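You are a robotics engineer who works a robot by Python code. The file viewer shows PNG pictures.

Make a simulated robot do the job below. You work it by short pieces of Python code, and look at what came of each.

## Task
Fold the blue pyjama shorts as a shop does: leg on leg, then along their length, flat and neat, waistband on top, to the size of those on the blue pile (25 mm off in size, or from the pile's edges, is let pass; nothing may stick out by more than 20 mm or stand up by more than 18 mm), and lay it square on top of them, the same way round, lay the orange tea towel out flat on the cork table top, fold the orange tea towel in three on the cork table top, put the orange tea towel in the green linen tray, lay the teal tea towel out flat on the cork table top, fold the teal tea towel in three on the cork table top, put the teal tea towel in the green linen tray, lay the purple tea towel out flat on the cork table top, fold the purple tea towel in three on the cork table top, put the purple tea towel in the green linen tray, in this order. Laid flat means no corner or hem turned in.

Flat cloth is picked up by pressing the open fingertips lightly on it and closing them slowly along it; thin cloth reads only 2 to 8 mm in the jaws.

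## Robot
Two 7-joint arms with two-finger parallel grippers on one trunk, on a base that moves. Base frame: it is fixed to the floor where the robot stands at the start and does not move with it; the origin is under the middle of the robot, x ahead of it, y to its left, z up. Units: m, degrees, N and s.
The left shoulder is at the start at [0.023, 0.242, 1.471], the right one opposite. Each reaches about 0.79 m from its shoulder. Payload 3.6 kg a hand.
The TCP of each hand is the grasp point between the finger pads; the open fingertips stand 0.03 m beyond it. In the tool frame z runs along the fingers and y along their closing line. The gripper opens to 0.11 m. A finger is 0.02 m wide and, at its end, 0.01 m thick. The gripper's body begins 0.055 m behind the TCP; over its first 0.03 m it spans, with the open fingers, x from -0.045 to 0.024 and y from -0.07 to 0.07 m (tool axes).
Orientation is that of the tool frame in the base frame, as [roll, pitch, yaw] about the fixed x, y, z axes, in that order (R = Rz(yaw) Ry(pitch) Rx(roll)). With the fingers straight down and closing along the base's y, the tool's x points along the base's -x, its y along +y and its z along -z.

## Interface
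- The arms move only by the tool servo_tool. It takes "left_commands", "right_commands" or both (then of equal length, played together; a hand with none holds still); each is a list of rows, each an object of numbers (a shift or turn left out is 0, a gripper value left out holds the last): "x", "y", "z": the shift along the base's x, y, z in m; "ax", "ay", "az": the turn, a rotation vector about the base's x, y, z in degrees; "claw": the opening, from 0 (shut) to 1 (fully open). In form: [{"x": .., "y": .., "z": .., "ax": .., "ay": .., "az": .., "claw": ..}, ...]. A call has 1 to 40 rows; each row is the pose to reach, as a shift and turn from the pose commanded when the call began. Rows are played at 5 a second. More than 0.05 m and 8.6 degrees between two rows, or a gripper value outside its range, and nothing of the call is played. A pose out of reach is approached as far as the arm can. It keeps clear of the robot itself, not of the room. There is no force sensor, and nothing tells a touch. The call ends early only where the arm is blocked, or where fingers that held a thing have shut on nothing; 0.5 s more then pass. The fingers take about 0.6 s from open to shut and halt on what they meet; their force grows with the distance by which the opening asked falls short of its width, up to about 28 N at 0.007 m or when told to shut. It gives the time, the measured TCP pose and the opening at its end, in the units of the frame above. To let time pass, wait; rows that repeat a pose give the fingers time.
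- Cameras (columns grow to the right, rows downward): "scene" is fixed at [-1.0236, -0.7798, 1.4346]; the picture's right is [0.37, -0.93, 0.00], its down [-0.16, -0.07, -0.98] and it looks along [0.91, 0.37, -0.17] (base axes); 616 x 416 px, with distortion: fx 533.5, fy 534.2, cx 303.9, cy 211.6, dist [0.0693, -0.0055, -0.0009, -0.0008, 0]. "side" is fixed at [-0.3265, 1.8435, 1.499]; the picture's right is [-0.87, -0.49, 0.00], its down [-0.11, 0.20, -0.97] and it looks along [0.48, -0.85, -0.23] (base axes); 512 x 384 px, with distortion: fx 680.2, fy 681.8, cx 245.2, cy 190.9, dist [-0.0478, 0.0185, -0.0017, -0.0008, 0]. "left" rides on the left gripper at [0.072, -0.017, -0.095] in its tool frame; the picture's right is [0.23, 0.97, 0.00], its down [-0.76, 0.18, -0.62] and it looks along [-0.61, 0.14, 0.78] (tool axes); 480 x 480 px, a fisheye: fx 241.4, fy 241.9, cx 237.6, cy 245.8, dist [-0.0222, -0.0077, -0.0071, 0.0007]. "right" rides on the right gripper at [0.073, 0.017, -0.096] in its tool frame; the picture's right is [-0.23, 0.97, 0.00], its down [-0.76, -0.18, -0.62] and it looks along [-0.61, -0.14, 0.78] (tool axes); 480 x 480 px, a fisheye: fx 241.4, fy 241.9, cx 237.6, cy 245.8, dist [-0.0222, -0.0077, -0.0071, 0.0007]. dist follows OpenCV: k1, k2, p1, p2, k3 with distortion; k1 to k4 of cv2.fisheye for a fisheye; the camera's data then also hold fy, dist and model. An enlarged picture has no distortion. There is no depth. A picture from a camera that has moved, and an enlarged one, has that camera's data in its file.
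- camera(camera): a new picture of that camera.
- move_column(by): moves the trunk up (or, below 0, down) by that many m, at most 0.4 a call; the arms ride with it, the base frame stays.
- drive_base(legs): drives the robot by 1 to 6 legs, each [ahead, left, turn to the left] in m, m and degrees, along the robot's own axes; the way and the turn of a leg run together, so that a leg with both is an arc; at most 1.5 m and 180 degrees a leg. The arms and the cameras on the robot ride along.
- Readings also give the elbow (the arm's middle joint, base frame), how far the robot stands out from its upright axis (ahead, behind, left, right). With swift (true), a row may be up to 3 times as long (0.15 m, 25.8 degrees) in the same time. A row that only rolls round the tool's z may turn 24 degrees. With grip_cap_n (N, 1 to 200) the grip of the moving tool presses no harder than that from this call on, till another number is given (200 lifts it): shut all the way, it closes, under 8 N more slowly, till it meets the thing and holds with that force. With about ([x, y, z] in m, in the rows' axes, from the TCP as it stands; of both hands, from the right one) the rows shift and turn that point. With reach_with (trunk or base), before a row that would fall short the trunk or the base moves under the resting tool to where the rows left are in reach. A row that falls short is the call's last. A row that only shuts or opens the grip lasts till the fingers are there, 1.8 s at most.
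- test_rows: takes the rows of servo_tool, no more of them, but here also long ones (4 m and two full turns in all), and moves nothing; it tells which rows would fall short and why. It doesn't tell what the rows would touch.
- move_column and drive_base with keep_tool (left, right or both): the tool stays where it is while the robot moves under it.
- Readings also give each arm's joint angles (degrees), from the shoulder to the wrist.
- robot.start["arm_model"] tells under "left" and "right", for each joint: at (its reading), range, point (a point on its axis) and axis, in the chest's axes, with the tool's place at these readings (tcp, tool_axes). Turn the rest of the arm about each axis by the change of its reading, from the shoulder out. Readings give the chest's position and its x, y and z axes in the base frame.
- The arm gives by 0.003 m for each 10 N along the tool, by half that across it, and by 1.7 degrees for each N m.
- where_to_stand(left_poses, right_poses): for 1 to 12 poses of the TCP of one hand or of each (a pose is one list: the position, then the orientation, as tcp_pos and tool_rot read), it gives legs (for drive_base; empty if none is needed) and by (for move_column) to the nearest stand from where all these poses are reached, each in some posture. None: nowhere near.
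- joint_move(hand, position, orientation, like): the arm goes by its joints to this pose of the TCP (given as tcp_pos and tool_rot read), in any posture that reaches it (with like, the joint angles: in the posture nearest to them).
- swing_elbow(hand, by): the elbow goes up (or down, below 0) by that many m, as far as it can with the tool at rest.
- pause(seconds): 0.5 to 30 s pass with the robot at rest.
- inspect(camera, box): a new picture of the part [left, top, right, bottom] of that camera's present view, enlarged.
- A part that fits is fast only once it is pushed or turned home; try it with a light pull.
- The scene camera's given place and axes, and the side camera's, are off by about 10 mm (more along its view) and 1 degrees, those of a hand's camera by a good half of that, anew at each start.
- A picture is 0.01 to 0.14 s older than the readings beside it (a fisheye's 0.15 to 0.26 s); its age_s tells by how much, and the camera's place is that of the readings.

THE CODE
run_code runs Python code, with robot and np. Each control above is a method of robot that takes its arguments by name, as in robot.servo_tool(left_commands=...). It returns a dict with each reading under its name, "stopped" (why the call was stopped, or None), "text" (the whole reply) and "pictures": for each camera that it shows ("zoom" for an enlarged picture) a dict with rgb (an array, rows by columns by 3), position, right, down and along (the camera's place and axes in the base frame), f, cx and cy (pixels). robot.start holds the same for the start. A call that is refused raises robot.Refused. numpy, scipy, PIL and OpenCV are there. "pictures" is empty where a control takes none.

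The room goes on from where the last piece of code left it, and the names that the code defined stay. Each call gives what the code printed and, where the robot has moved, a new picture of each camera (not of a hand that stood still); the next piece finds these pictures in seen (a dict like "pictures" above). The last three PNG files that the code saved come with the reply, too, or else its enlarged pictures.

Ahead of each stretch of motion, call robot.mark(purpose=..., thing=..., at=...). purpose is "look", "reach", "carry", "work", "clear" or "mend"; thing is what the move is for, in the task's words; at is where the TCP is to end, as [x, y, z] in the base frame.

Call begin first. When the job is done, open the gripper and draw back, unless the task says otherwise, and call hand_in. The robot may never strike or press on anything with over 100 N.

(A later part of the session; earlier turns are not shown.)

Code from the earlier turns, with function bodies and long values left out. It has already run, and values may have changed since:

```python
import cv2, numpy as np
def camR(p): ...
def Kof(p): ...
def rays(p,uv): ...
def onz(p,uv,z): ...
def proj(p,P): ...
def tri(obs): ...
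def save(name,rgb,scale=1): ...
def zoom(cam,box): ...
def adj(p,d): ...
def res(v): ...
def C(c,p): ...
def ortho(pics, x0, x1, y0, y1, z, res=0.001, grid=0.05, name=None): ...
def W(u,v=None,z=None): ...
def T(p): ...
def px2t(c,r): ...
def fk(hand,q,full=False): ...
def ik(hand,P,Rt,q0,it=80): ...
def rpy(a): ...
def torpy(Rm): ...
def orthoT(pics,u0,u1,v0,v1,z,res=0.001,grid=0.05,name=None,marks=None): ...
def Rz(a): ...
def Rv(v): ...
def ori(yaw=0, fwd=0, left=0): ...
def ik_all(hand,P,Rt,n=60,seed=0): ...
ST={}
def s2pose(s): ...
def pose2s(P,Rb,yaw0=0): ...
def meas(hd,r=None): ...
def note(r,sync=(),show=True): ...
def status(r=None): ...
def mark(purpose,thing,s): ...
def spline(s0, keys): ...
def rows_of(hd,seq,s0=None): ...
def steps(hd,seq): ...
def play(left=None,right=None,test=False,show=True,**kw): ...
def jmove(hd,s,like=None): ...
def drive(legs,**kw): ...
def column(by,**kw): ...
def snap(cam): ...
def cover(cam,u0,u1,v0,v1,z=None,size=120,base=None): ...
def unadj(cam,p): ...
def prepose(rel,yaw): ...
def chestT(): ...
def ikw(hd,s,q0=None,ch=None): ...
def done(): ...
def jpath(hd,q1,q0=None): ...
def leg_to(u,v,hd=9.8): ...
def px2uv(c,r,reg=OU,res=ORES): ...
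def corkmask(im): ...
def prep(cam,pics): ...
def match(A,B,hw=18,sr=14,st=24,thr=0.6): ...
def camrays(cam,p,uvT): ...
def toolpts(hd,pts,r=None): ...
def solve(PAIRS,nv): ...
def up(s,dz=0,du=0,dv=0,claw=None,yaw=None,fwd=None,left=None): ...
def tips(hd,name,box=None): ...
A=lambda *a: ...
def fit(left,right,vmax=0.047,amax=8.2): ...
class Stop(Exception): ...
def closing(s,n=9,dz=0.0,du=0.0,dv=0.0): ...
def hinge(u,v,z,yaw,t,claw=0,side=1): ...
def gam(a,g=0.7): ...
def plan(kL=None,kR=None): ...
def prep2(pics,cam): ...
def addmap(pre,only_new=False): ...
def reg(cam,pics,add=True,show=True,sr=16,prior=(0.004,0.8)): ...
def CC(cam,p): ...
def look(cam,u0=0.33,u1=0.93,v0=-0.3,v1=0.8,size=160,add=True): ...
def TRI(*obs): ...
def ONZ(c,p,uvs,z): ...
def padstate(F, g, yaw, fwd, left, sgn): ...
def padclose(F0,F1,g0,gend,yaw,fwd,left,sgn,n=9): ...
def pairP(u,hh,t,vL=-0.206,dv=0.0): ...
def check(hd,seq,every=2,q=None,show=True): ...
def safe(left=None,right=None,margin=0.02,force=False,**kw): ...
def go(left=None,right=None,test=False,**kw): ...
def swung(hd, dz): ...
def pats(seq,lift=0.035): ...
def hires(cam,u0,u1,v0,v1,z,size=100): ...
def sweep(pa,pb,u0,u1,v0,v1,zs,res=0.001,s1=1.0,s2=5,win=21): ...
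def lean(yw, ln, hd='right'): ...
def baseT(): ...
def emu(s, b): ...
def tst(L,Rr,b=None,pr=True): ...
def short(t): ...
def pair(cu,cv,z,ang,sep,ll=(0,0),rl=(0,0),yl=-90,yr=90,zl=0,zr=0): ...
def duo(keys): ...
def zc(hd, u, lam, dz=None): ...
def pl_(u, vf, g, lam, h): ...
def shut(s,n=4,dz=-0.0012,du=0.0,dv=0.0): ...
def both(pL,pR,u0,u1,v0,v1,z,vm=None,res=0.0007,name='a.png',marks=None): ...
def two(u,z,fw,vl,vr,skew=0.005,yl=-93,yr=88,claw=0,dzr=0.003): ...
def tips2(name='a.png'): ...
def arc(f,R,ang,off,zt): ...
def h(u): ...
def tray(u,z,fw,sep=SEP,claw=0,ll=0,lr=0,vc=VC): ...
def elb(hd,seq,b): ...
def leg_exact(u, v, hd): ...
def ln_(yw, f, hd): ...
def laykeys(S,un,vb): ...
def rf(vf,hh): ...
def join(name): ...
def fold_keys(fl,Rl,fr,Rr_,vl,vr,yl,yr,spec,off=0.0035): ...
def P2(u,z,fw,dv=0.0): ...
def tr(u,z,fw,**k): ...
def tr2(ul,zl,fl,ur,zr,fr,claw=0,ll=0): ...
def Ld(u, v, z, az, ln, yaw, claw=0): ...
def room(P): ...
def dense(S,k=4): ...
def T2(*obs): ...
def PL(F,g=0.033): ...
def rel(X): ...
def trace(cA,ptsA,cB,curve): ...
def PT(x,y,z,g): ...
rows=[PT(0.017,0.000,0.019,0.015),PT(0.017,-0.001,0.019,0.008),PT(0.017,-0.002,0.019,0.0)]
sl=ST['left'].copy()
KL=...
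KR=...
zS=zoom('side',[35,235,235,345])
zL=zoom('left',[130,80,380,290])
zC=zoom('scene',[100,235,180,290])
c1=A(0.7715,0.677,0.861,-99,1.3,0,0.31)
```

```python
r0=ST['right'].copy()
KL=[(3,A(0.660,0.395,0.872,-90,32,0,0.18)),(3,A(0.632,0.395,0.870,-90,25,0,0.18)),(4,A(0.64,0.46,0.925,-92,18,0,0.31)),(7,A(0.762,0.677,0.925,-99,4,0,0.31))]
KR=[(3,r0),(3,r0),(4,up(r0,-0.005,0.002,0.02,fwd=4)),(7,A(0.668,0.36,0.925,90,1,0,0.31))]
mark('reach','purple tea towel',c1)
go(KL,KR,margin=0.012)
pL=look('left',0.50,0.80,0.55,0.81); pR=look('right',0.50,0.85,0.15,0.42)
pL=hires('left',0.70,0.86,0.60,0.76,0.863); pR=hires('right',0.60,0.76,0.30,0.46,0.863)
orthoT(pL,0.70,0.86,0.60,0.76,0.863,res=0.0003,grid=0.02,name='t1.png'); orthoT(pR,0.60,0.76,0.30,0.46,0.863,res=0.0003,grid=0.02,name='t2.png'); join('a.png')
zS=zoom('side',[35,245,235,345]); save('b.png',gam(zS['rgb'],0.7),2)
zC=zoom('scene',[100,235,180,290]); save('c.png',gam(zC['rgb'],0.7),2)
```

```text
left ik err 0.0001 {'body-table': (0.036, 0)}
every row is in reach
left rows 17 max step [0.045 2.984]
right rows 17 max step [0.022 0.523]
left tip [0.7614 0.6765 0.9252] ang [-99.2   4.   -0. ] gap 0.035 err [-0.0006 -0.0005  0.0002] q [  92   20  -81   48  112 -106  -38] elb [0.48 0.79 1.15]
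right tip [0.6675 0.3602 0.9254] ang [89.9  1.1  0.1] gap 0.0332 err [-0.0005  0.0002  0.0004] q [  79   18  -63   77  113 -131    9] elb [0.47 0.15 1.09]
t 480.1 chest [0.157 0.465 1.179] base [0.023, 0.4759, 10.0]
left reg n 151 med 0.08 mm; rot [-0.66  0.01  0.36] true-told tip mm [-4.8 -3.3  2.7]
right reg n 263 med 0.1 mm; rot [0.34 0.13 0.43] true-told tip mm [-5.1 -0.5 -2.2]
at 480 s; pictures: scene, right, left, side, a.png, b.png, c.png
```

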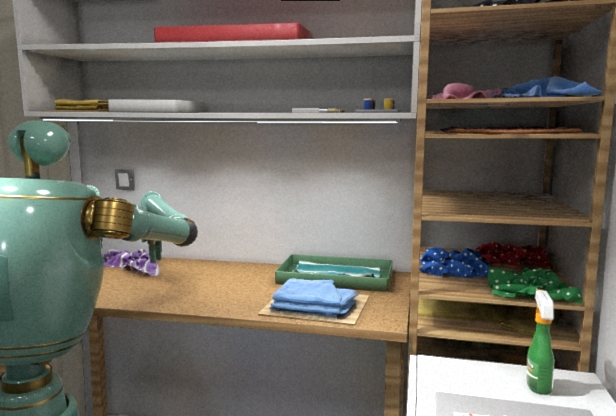

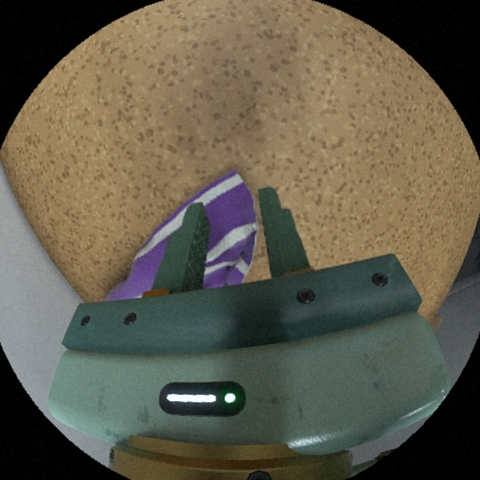

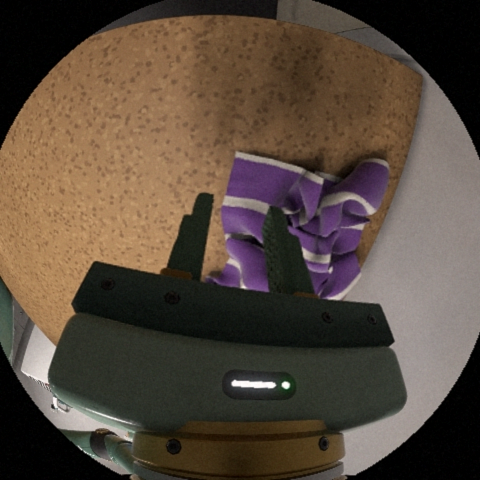

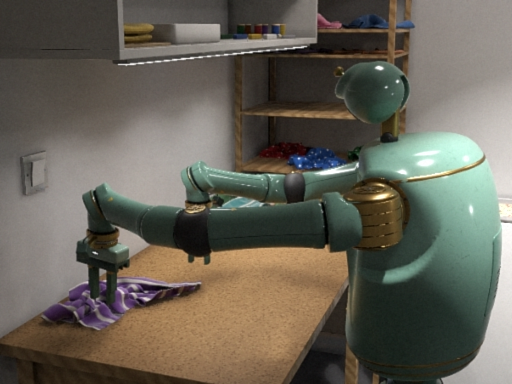

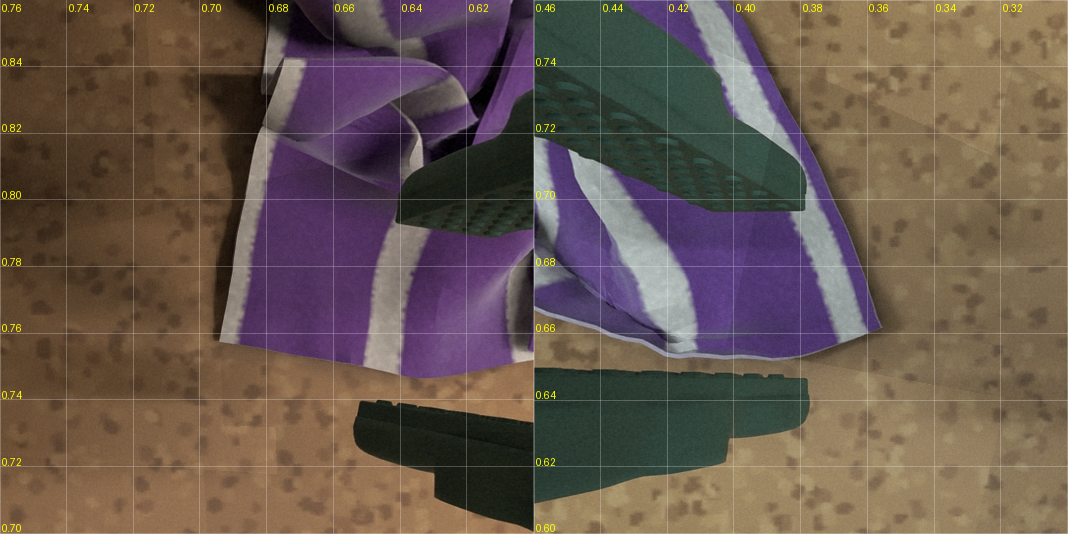

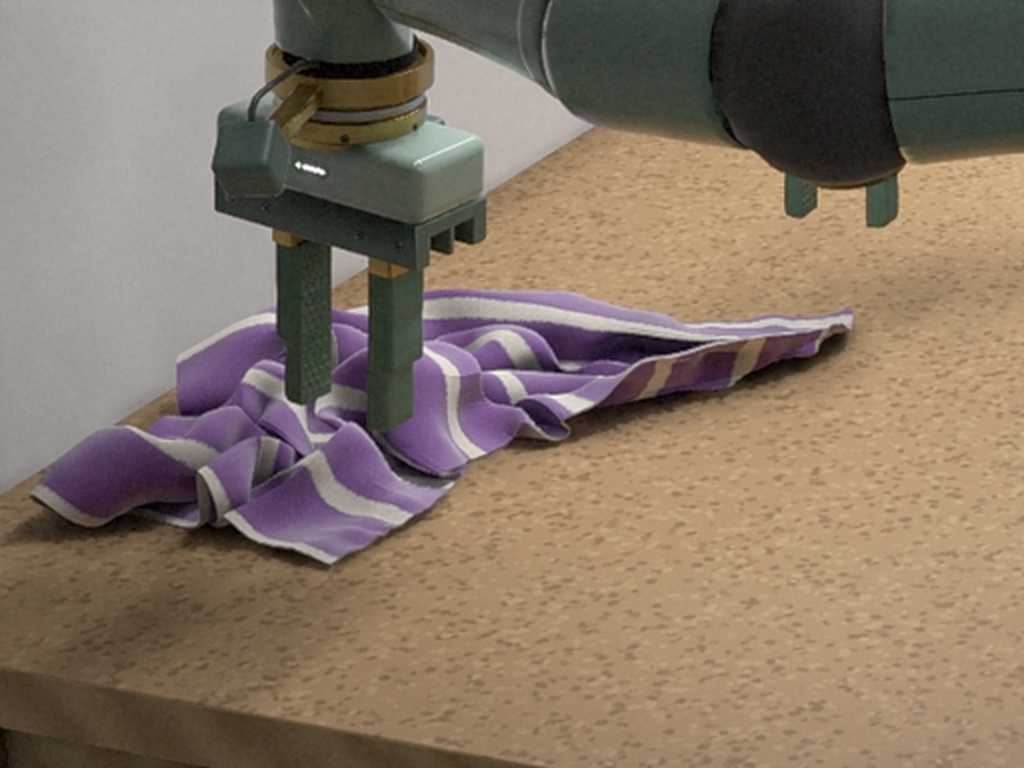

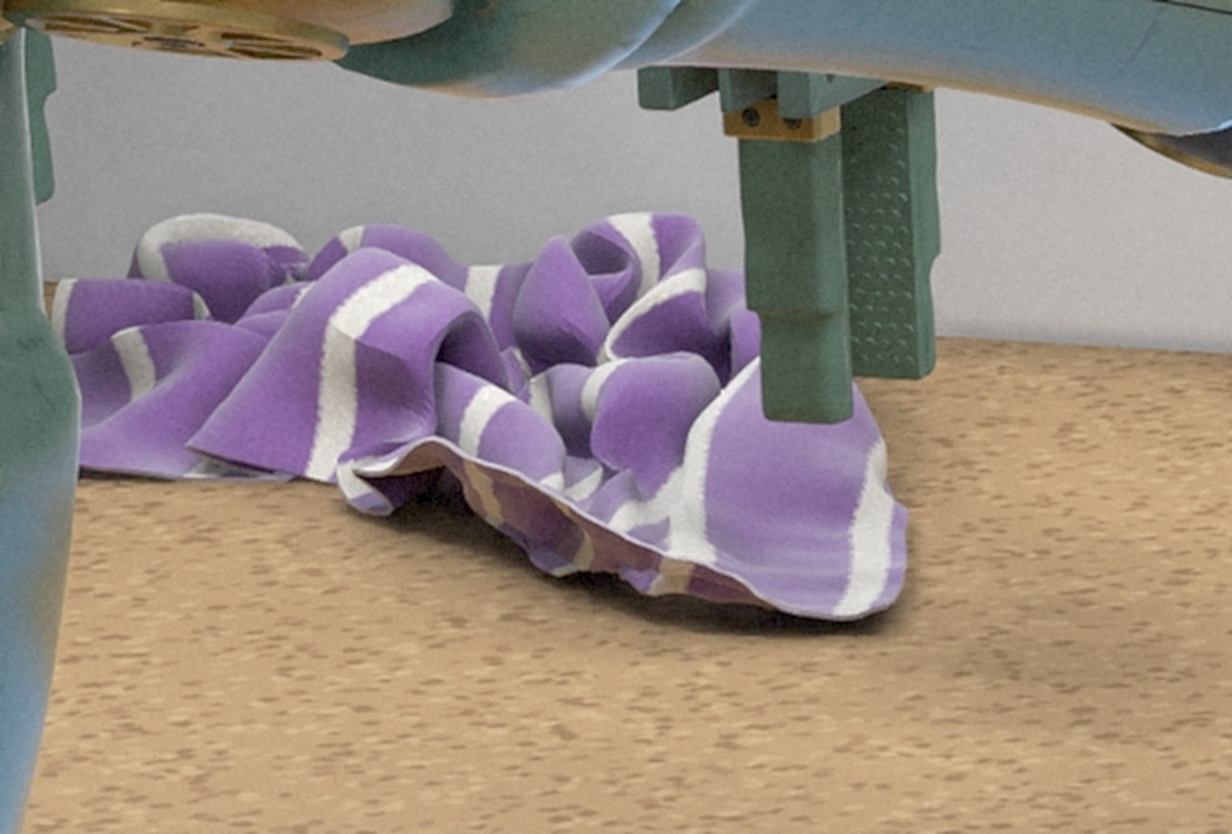

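```python
c1=A(0.7716,0.681,0.8592,-100,1.3,-0.2,0.31); c2=A(0.672,0.374,0.8640,110,0.95,0.35,0.31)
go([(3,up(c1,0.02,-0.001)),(3,c1)],[(3,up(c2,0.02,-0.001)),(3,c2)])
zL=zoom('left',[170,140,320,260]); save('a.png',gam(zL['rgb'],0.7),2)
zR=zoom('right',[160,140,310,260]); save('b.png',gam(zR['rgb'],0.7),2)
zS=zoom('side',[70,300,130,345]); save('c.png',gam(zS['rgb'],0.7),2)
```

```text
every row is in reach
left rows 7 max step [0.013 0.956]
right rows 7 max step [0.012 6.629]
left tip [0.7709 0.6804 0.8609] ang [-100.2    1.6   -0.4] gap 0.0348 err [-0.0007 -0.0006  0.0017] q [ 88   9 -79  26 107 -99 -54] elb [0.48 0.73 1.12]
right tip [0.6717 0.3735 0.8658] ang [109.9   1.2   0.3] gap 0.0332 err [-0.0003 -0.0005  0.0018] q [  70   13  -58   72   99 -126  -18] elb [0.46 0.18 1.04]
t 481.9 chest [0.157 0.465 1.179] base [0.023, 0.4759, 10.0]
at 482 s; pictures: scene, right, left, side, a.png, b.png, c.png
```

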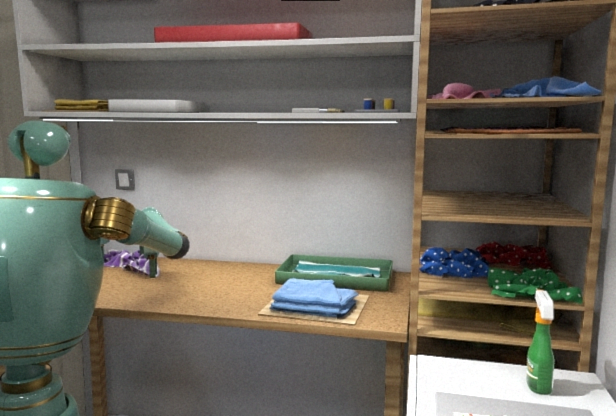

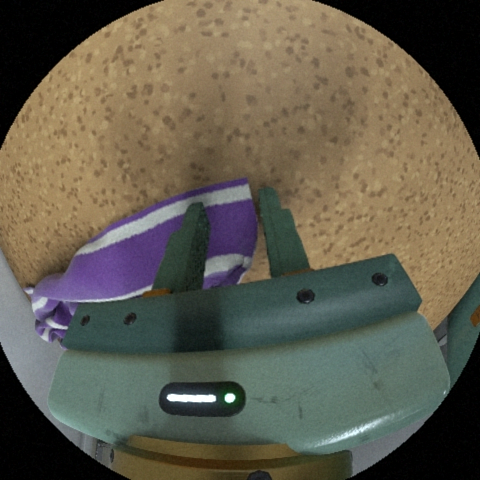

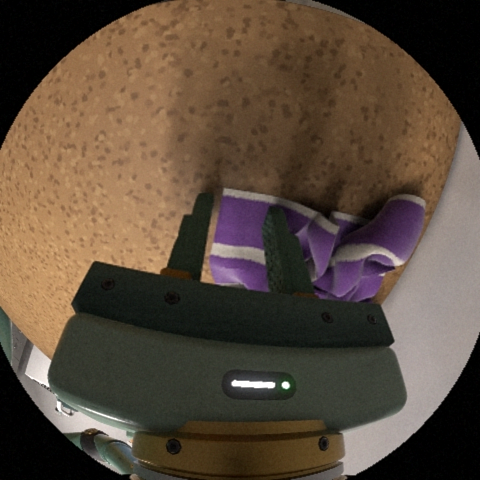

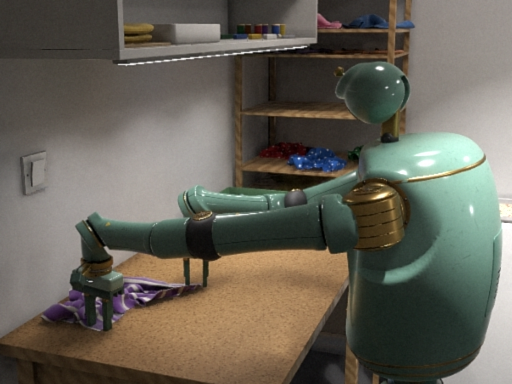

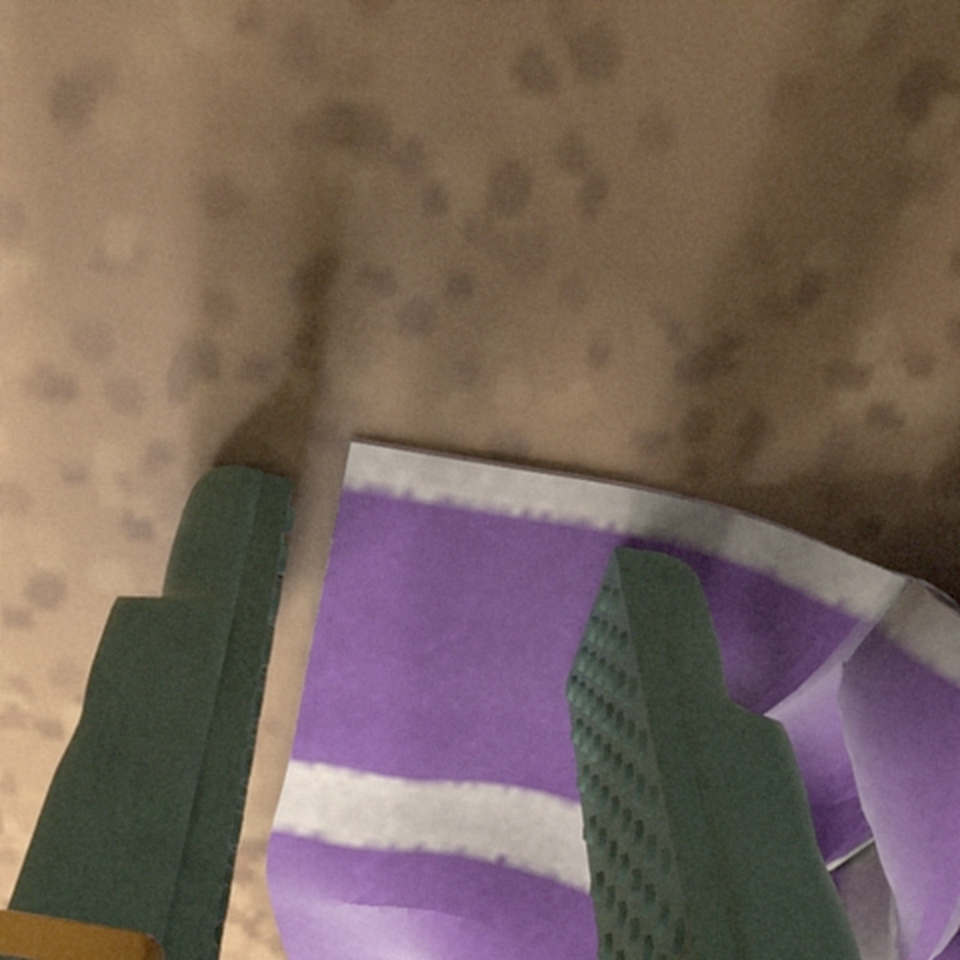

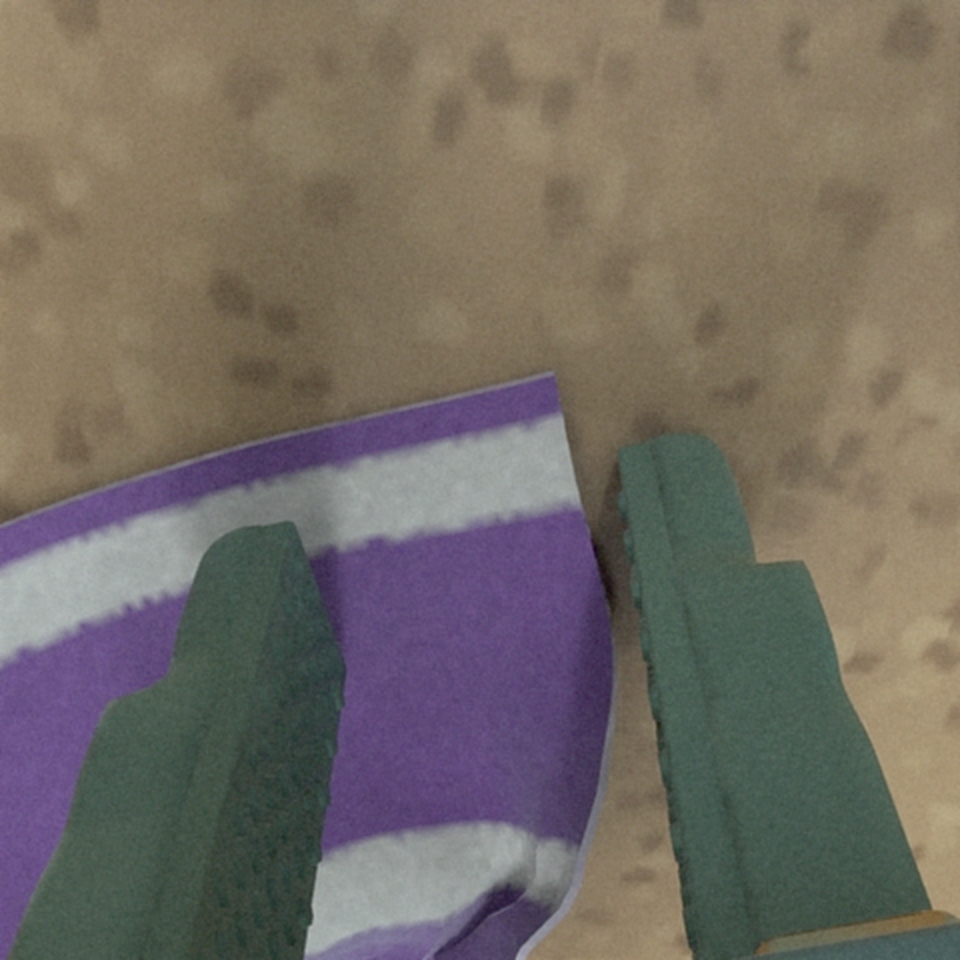

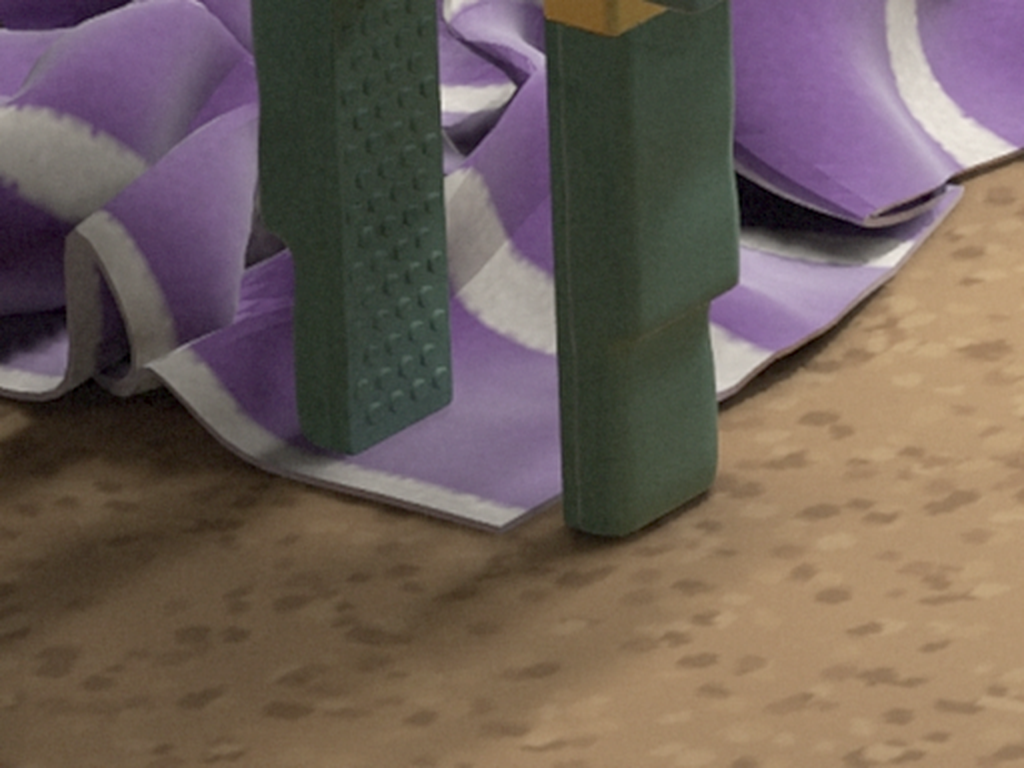

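```python
safe(shut(ST['left'],3,-0.0007,0),shut(ST['right'],3,-0.0007,0))
mark('work','purple tea towel',A(0.54,0.66,1.19,0,0,0,0))
go([(3,up(ST['left'],0.05,-0.015,0,fwd=6))],[(3,up(ST['right'],0.05,0,0,fwd=6))])
zL=zoom('left',[170,120,320,260]); save('a.png',gam(zL['rgb'],0.7),2)
zR=zoom('right',[160,120,310,260]); save('b.png',gam(zR['rgb'],0.7),2)
zS=zoom('side',[35,235,235,345]); save('c.png',gam(zS['rgb'],0.7),2)
```

```text
every row is in reach
left rows 5 max step [0.001 0.   ]
right rows 5 max step [0.001 0.   ]
STOPPED: stopped in row 3 (right hand): the held thing left the tool; the commanded pose is now the measured one
left tip [0.7713 0.6797 0.8613] ang [-100.2    1.4   -0.1] gap 0.0168 err [0. 0. 0.] q [ 88   9 -79  25 107 -99 -54] elb [0.48 0.73 1.12]
right tip [0.6709 0.3736 0.8662] ang [109.9   1.    0.2] gap 0.0158 err [0. 0. 0.] q [  71   13  -58   72  100 -127  -18] elb [0.46 0.18 1.04]
t 484.0 chest [0.157 0.465 1.178] base [0.023, 0.4759, 10.0]
clock: 484.0
left_tcp_pos: [0.6436, 0.801, 0.8913]
left_tool_rot: [178.6, -0.2, 89.6]
left_finger_gap: 0.0168
left_joint angles: [87.6, 9.2, -79.3, 25.4, 107.2, -99.0, -54.1]
left_elbow: [0.3521, 0.801, 1.12]
right_tcp_pos: [0.597, 0.4821, 0.8962]
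right_tool_rot: [-179.0, -0.1, -60.3]
right_finger_gap: 0.0158
right_joint angles: [70.6, 13.1, -58.3, 72.1, 99.7, -126.6, -17.6]
right_elbow: [0.42, 0.2529, 1.0419]
left joints allow a turn about the tool's z of: [120.0, -230.0]
right joints allow a turn about the tool's z of: [190.0, -150.0]
trunk travel left (down, up): [-0.292, 0.471]
robot x, y, heading: [0.023, 0.4759, 10.0]
stands out: [0.73, 0.32, 0.33, 0.36]
chest position: [0.0755, 0.4849, 1.1783]
chest axes: [[0.9728, 0.1719, -0.1552], [-0.174, 0.9847, 0.0001], [0.1529, 0.027, 0.9879]]
stopped in row 3 (right hand): the held thing left the tool; the commanded pose is now the measured one
Traceback (most recent call last):
  File "code220", line 1, in <module>
    safe(shut(ST['left'],3,-0.0007,0),shut(ST['right'],3,-0.0007,0))
    ~~~~^^^^^^^^^^^^^^^^^^^^^^^^^^^^^^^^^^^^^^^^^^^^^^^^^^^^^^^^^^^^
  File "code63", line 27, in safe
    if r['stopped']: raise Stop(r['stopped'])
                     ^^^^^^^^^^^^^^^^^^^^^^^^
Stop: stopped in row 3 (right hand): the held thing left the tool; the commanded pose is now the measured one
at 484 s; pictures: scene, right, left, side
```

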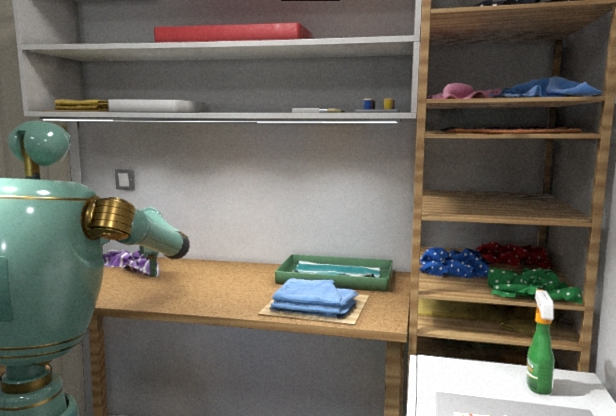

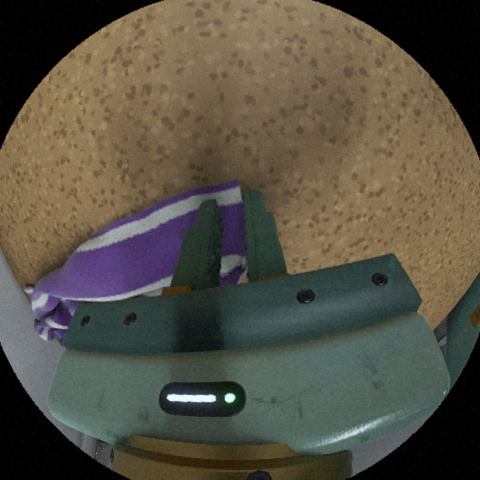

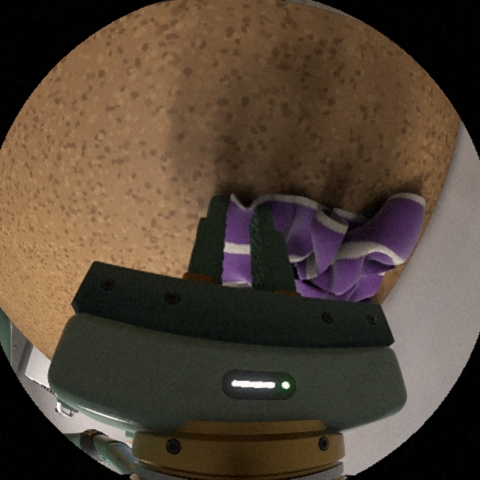

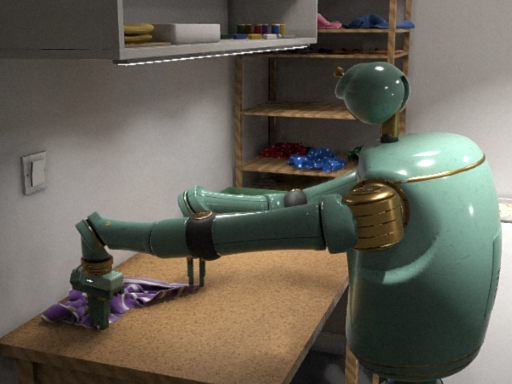

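```python
zL=zoom('left',[190,160,310,260]); save('a.png',gam(zL['rgb'],0.7),2)
zR=zoom('right',[170,150,290,260]); save('b.png',gam(zR['rgb'],0.7),2)
zC=zoom('scene',[135,255,180,286]); save('c.png',gam(zC['rgb'],0.7),2); print(ST)
```

```text
{'left': array([   0.7713,    0.6797,    0.8613, -100.2024,    1.4133,   -0.0511,    0.    ]), 'right': array([  0.6709,   0.3736,   0.8662, 109.9009,   0.9743,   0.2464,   0.    ])}
at 484 s; pictures: a.png, b.png, c.png
```

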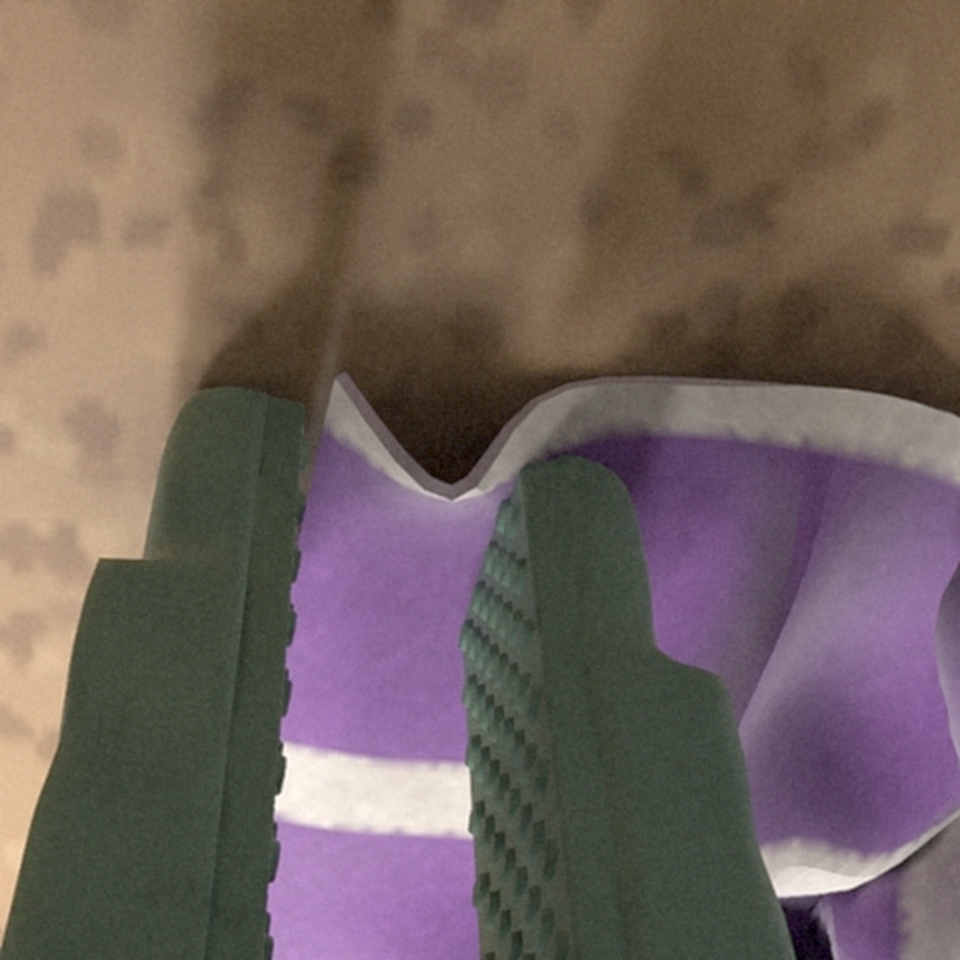

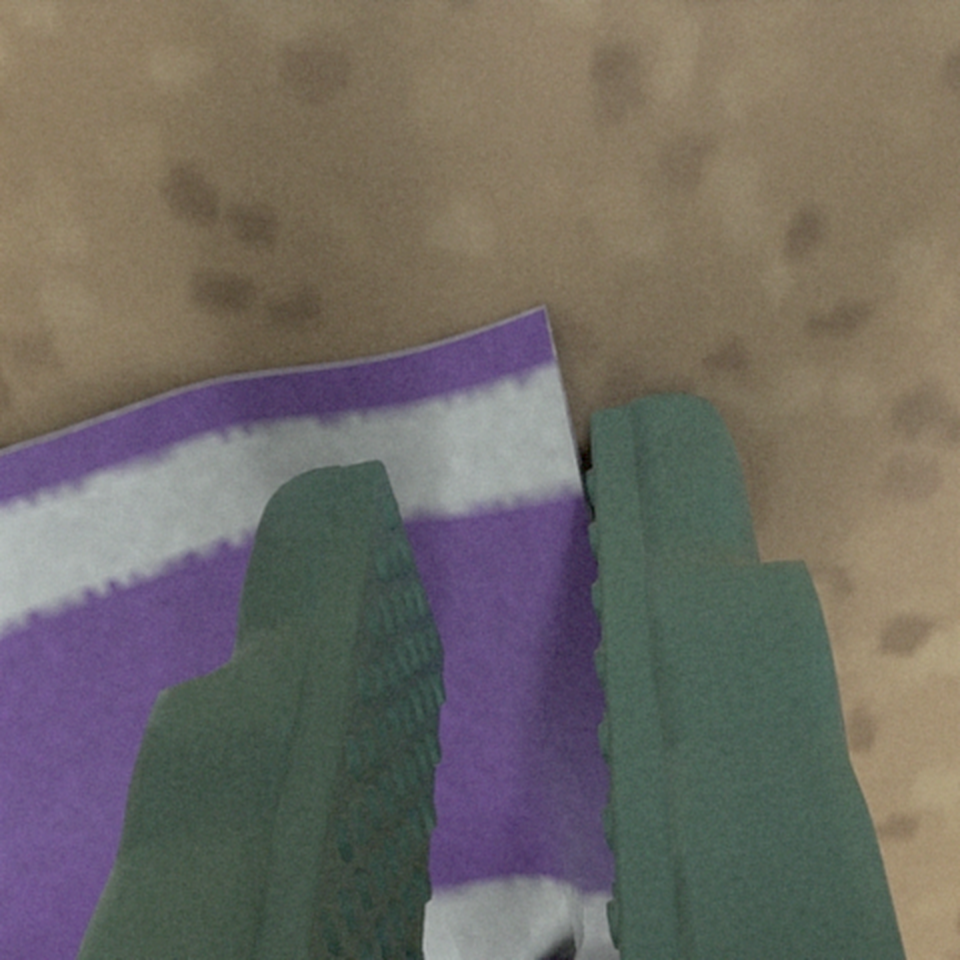

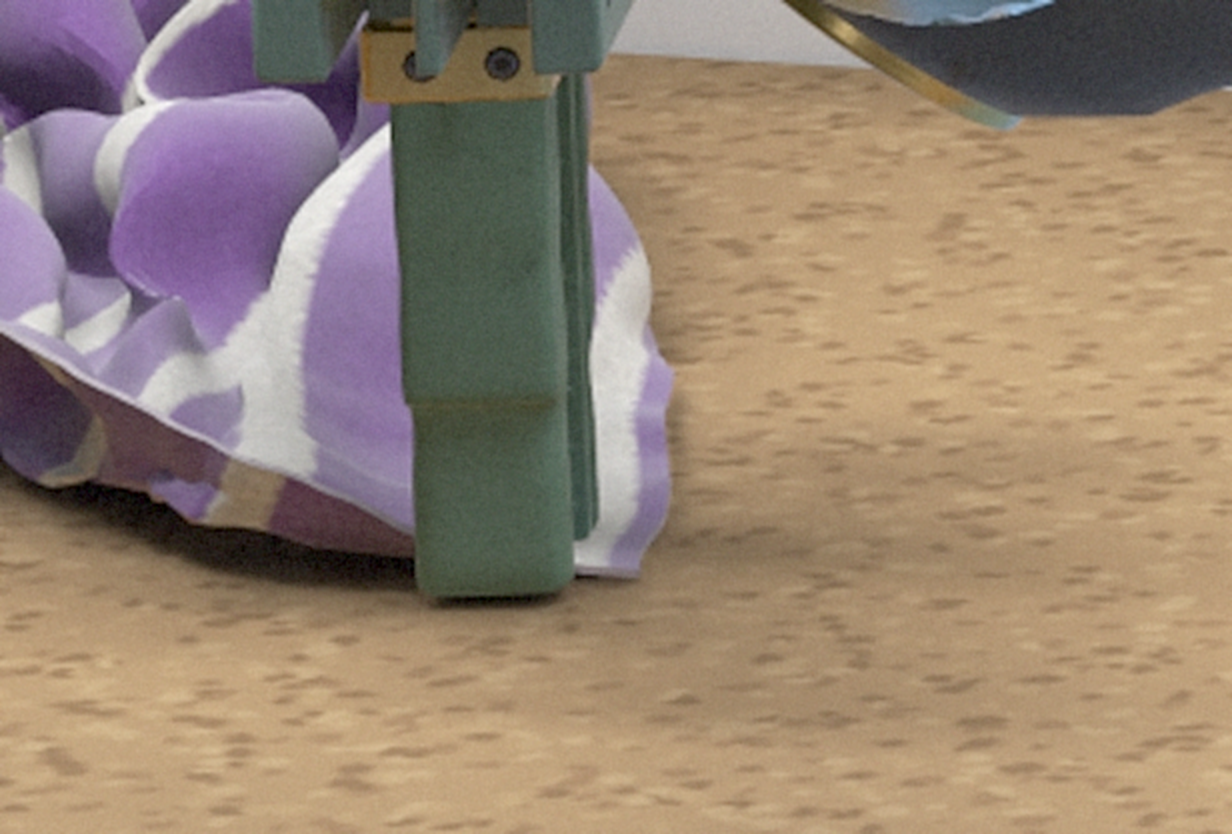

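```python
l0=ST['left'].copy(); r0=ST['right'].copy(); n_=np.array([0.94,0.34])
def RR(d,z,cl,ln): return A(r0[0]+d*n_[0],r0[1]+d*n_[1],z,110,ln*0.94,ln*0.34,cl)
mark('reach','purple tea towel',RR(0.006,0.864,0,0))
safe(np.array([up(l0,0,claw=0.15)]*4),np.array([RR(0.002,0.869,0.2,0.3),RR(0.006,0.869,0.31,-0.7),RR(0.006,0.866,0.31,-0.7),RR(0.006,0.8645,0.31,-0.7)]))
zR=zoom('right',[170,150,290,260]); save('b.png',gam(zR['rgb'],0.7),2)
zC=zoom('scene',[135,255,180,286]); save('c.png',gam(zC['rgb'],0.7),2)
```

```text
every row is in reach
left rows 4 max step [0. 0.]
right rows 4 max step [0.005 1.   ]
left tip [0.7711 0.6797 0.8613] ang [-100.2    1.4    0. ] gap 0.0168 err [-0.0002 -0.      0.    ] q [ 88   9 -79  25 107 -99 -54] elb [0.48 0.73 1.12]
right tip [0.677  0.3758 0.8664] ang [109.9  -0.2   0. ] gap 0.0336 err [0.0005 0.0002 0.0019] q [  72   11  -58   68  100 -127  -20] elb [0.46 0.19 1.05]
t 484.9 chest [0.157 0.465 1.179] base [0.023, 0.4759, 10.0]
at 485 s; pictures: scene, right, side, b.png, c.png
```

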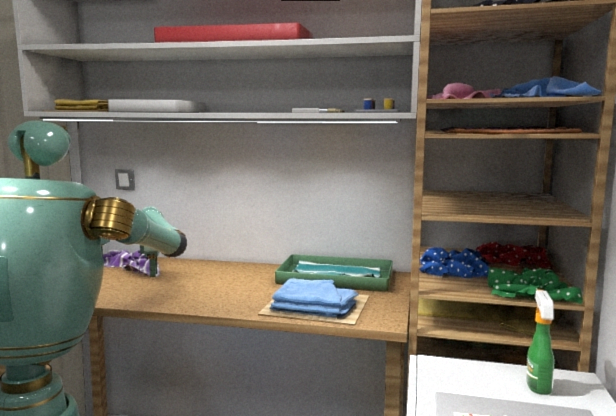

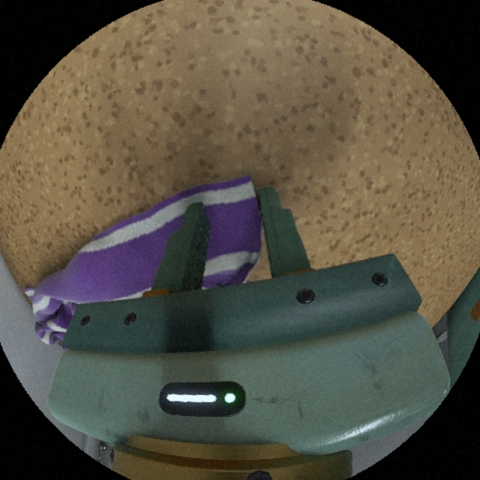

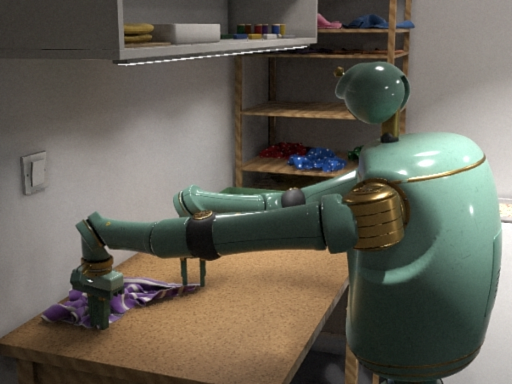

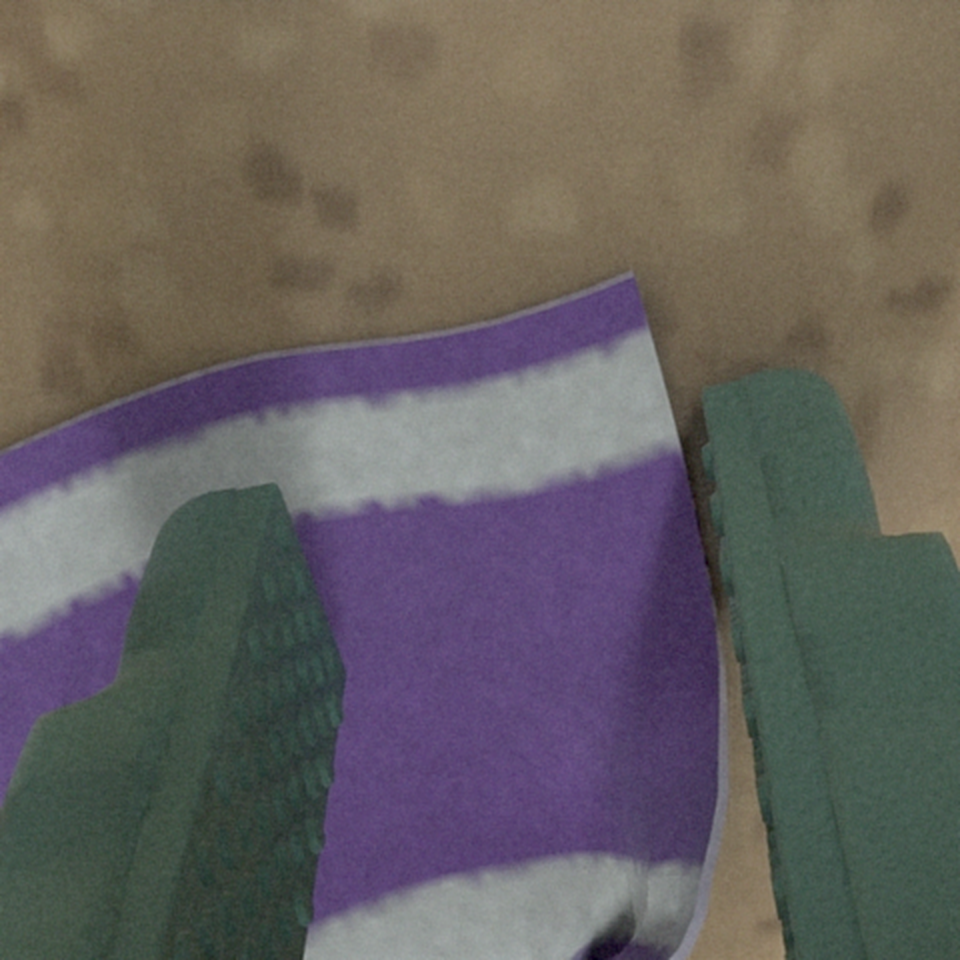

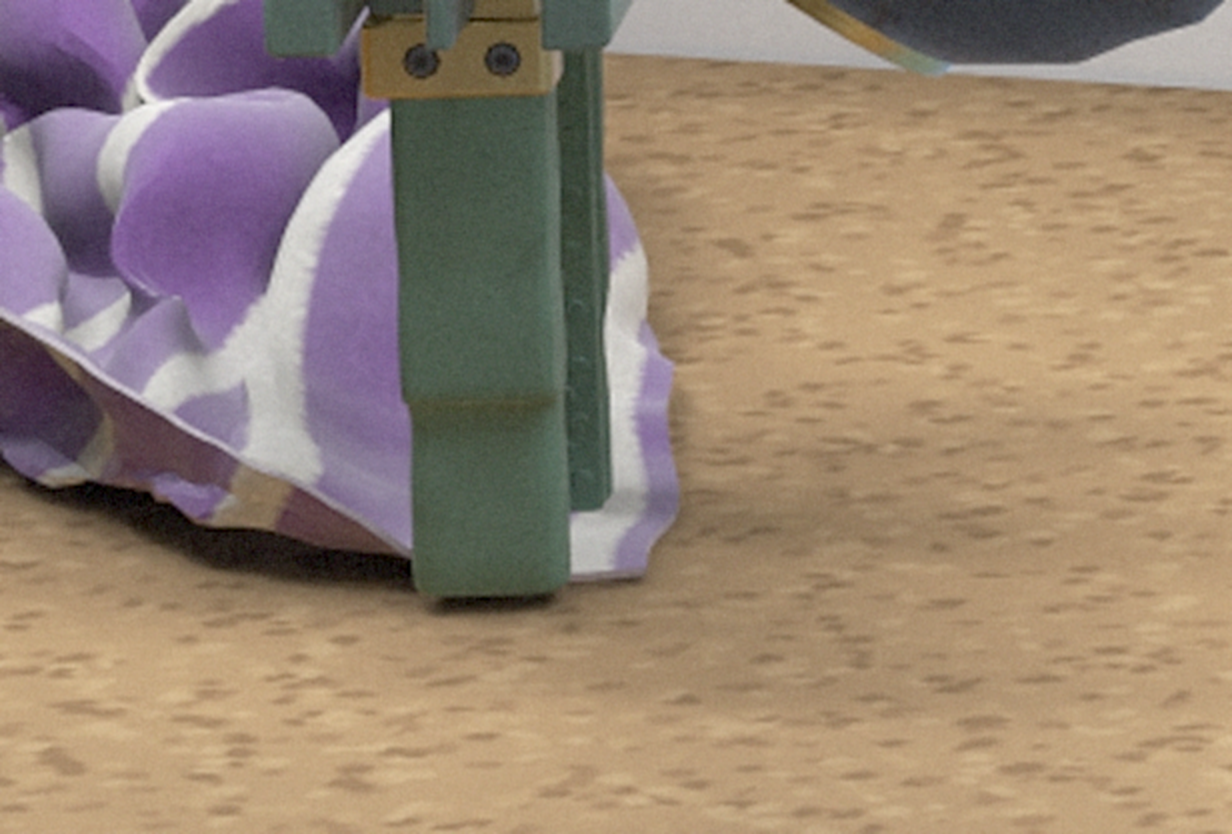

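```python
l0=ST['left'].copy()
Lr=np.array([up(l0,-0.001,claw=0.15),up(l0,-0.002,claw=0.15),up(l0,-0.002,claw=0.12),up(l0,-0.002,claw=0.08),up(l0,-0.002,claw=0)])
Rr_=shut(ST['right'],3,-0.0004,0.004*0.94,0.004*0.34)
try:
    safe(Lr,Rr_)
    mark('work','purple tea towel',A(0.54,0.66,1.19,0,0,0,0))
    go([(3,up(ST['left'],0.05,-0.015,0,fwd=6))],[(3,up(ST['right'],0.05,0,0,fwd=6))])
except Stop as e: print('stop',e)
zL=zoom('left',[170,120,320,260]); save('a.png',gam(zL['rgb'],0.7),2)
zR=zoom('right',[160,120,310,260]); save('b.png',gam(zR['rgb'],0.7),2)
zS=zoom('side',[35,235,235,345]); save('c.png',gam(zS['rgb'],0.7),2)
```

```text
every row is in reach
left rows 5 max step [0.001 0.   ]
right rows 5 max step [0.001 0.   ]
left tip [0.771  0.6781 0.8632] ang [-100.4    1.8   -0.2] gap 0.0074 err [-0.0003 -0.0016  0.0039] q [ 88  10 -79  26 107 -99 -54] elb [0.48 0.73 1.12]
right tip [0.6803 0.3767 0.866 ] ang [110.   -0.2   0. ] gap 0.0028 err [ 0.0001 -0.0003  0.0019] q [  72   10  -58   66   99 -126  -21] elb [0.46 0.19 1.05]
t 486.7 chest [0.155 0.465 1.179] base [0.023, 0.4759, 10.0]
every row is in reach
left rows 3 max step [0.022 1.937]
right rows 3 max step [0.021 2.811]
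left tip [0.7569 0.6796 0.9088] ang [-100.3    5.9   -0.3] gap 0.0024 err [ 0.0006 -0.0002 -0.0005] q [  89   23  -79   54  108 -103  -38] elb [0.47 0.8  1.13]
right tip [0.6809 0.3764 0.9137] ang [110.    6.   -0.2] gap 0.0028 err [ 0.0007 -0.0005 -0.0004] q [  75   14  -59   77  102 -129  -12] elb [0.46 0.17 1.06]
t 488.0 chest [0.158 0.465 1.178] base [0.023, 0.4759, 10.0]
at 488 s; pictures: scene, right, left, side, a.png, b.png, c.png
```

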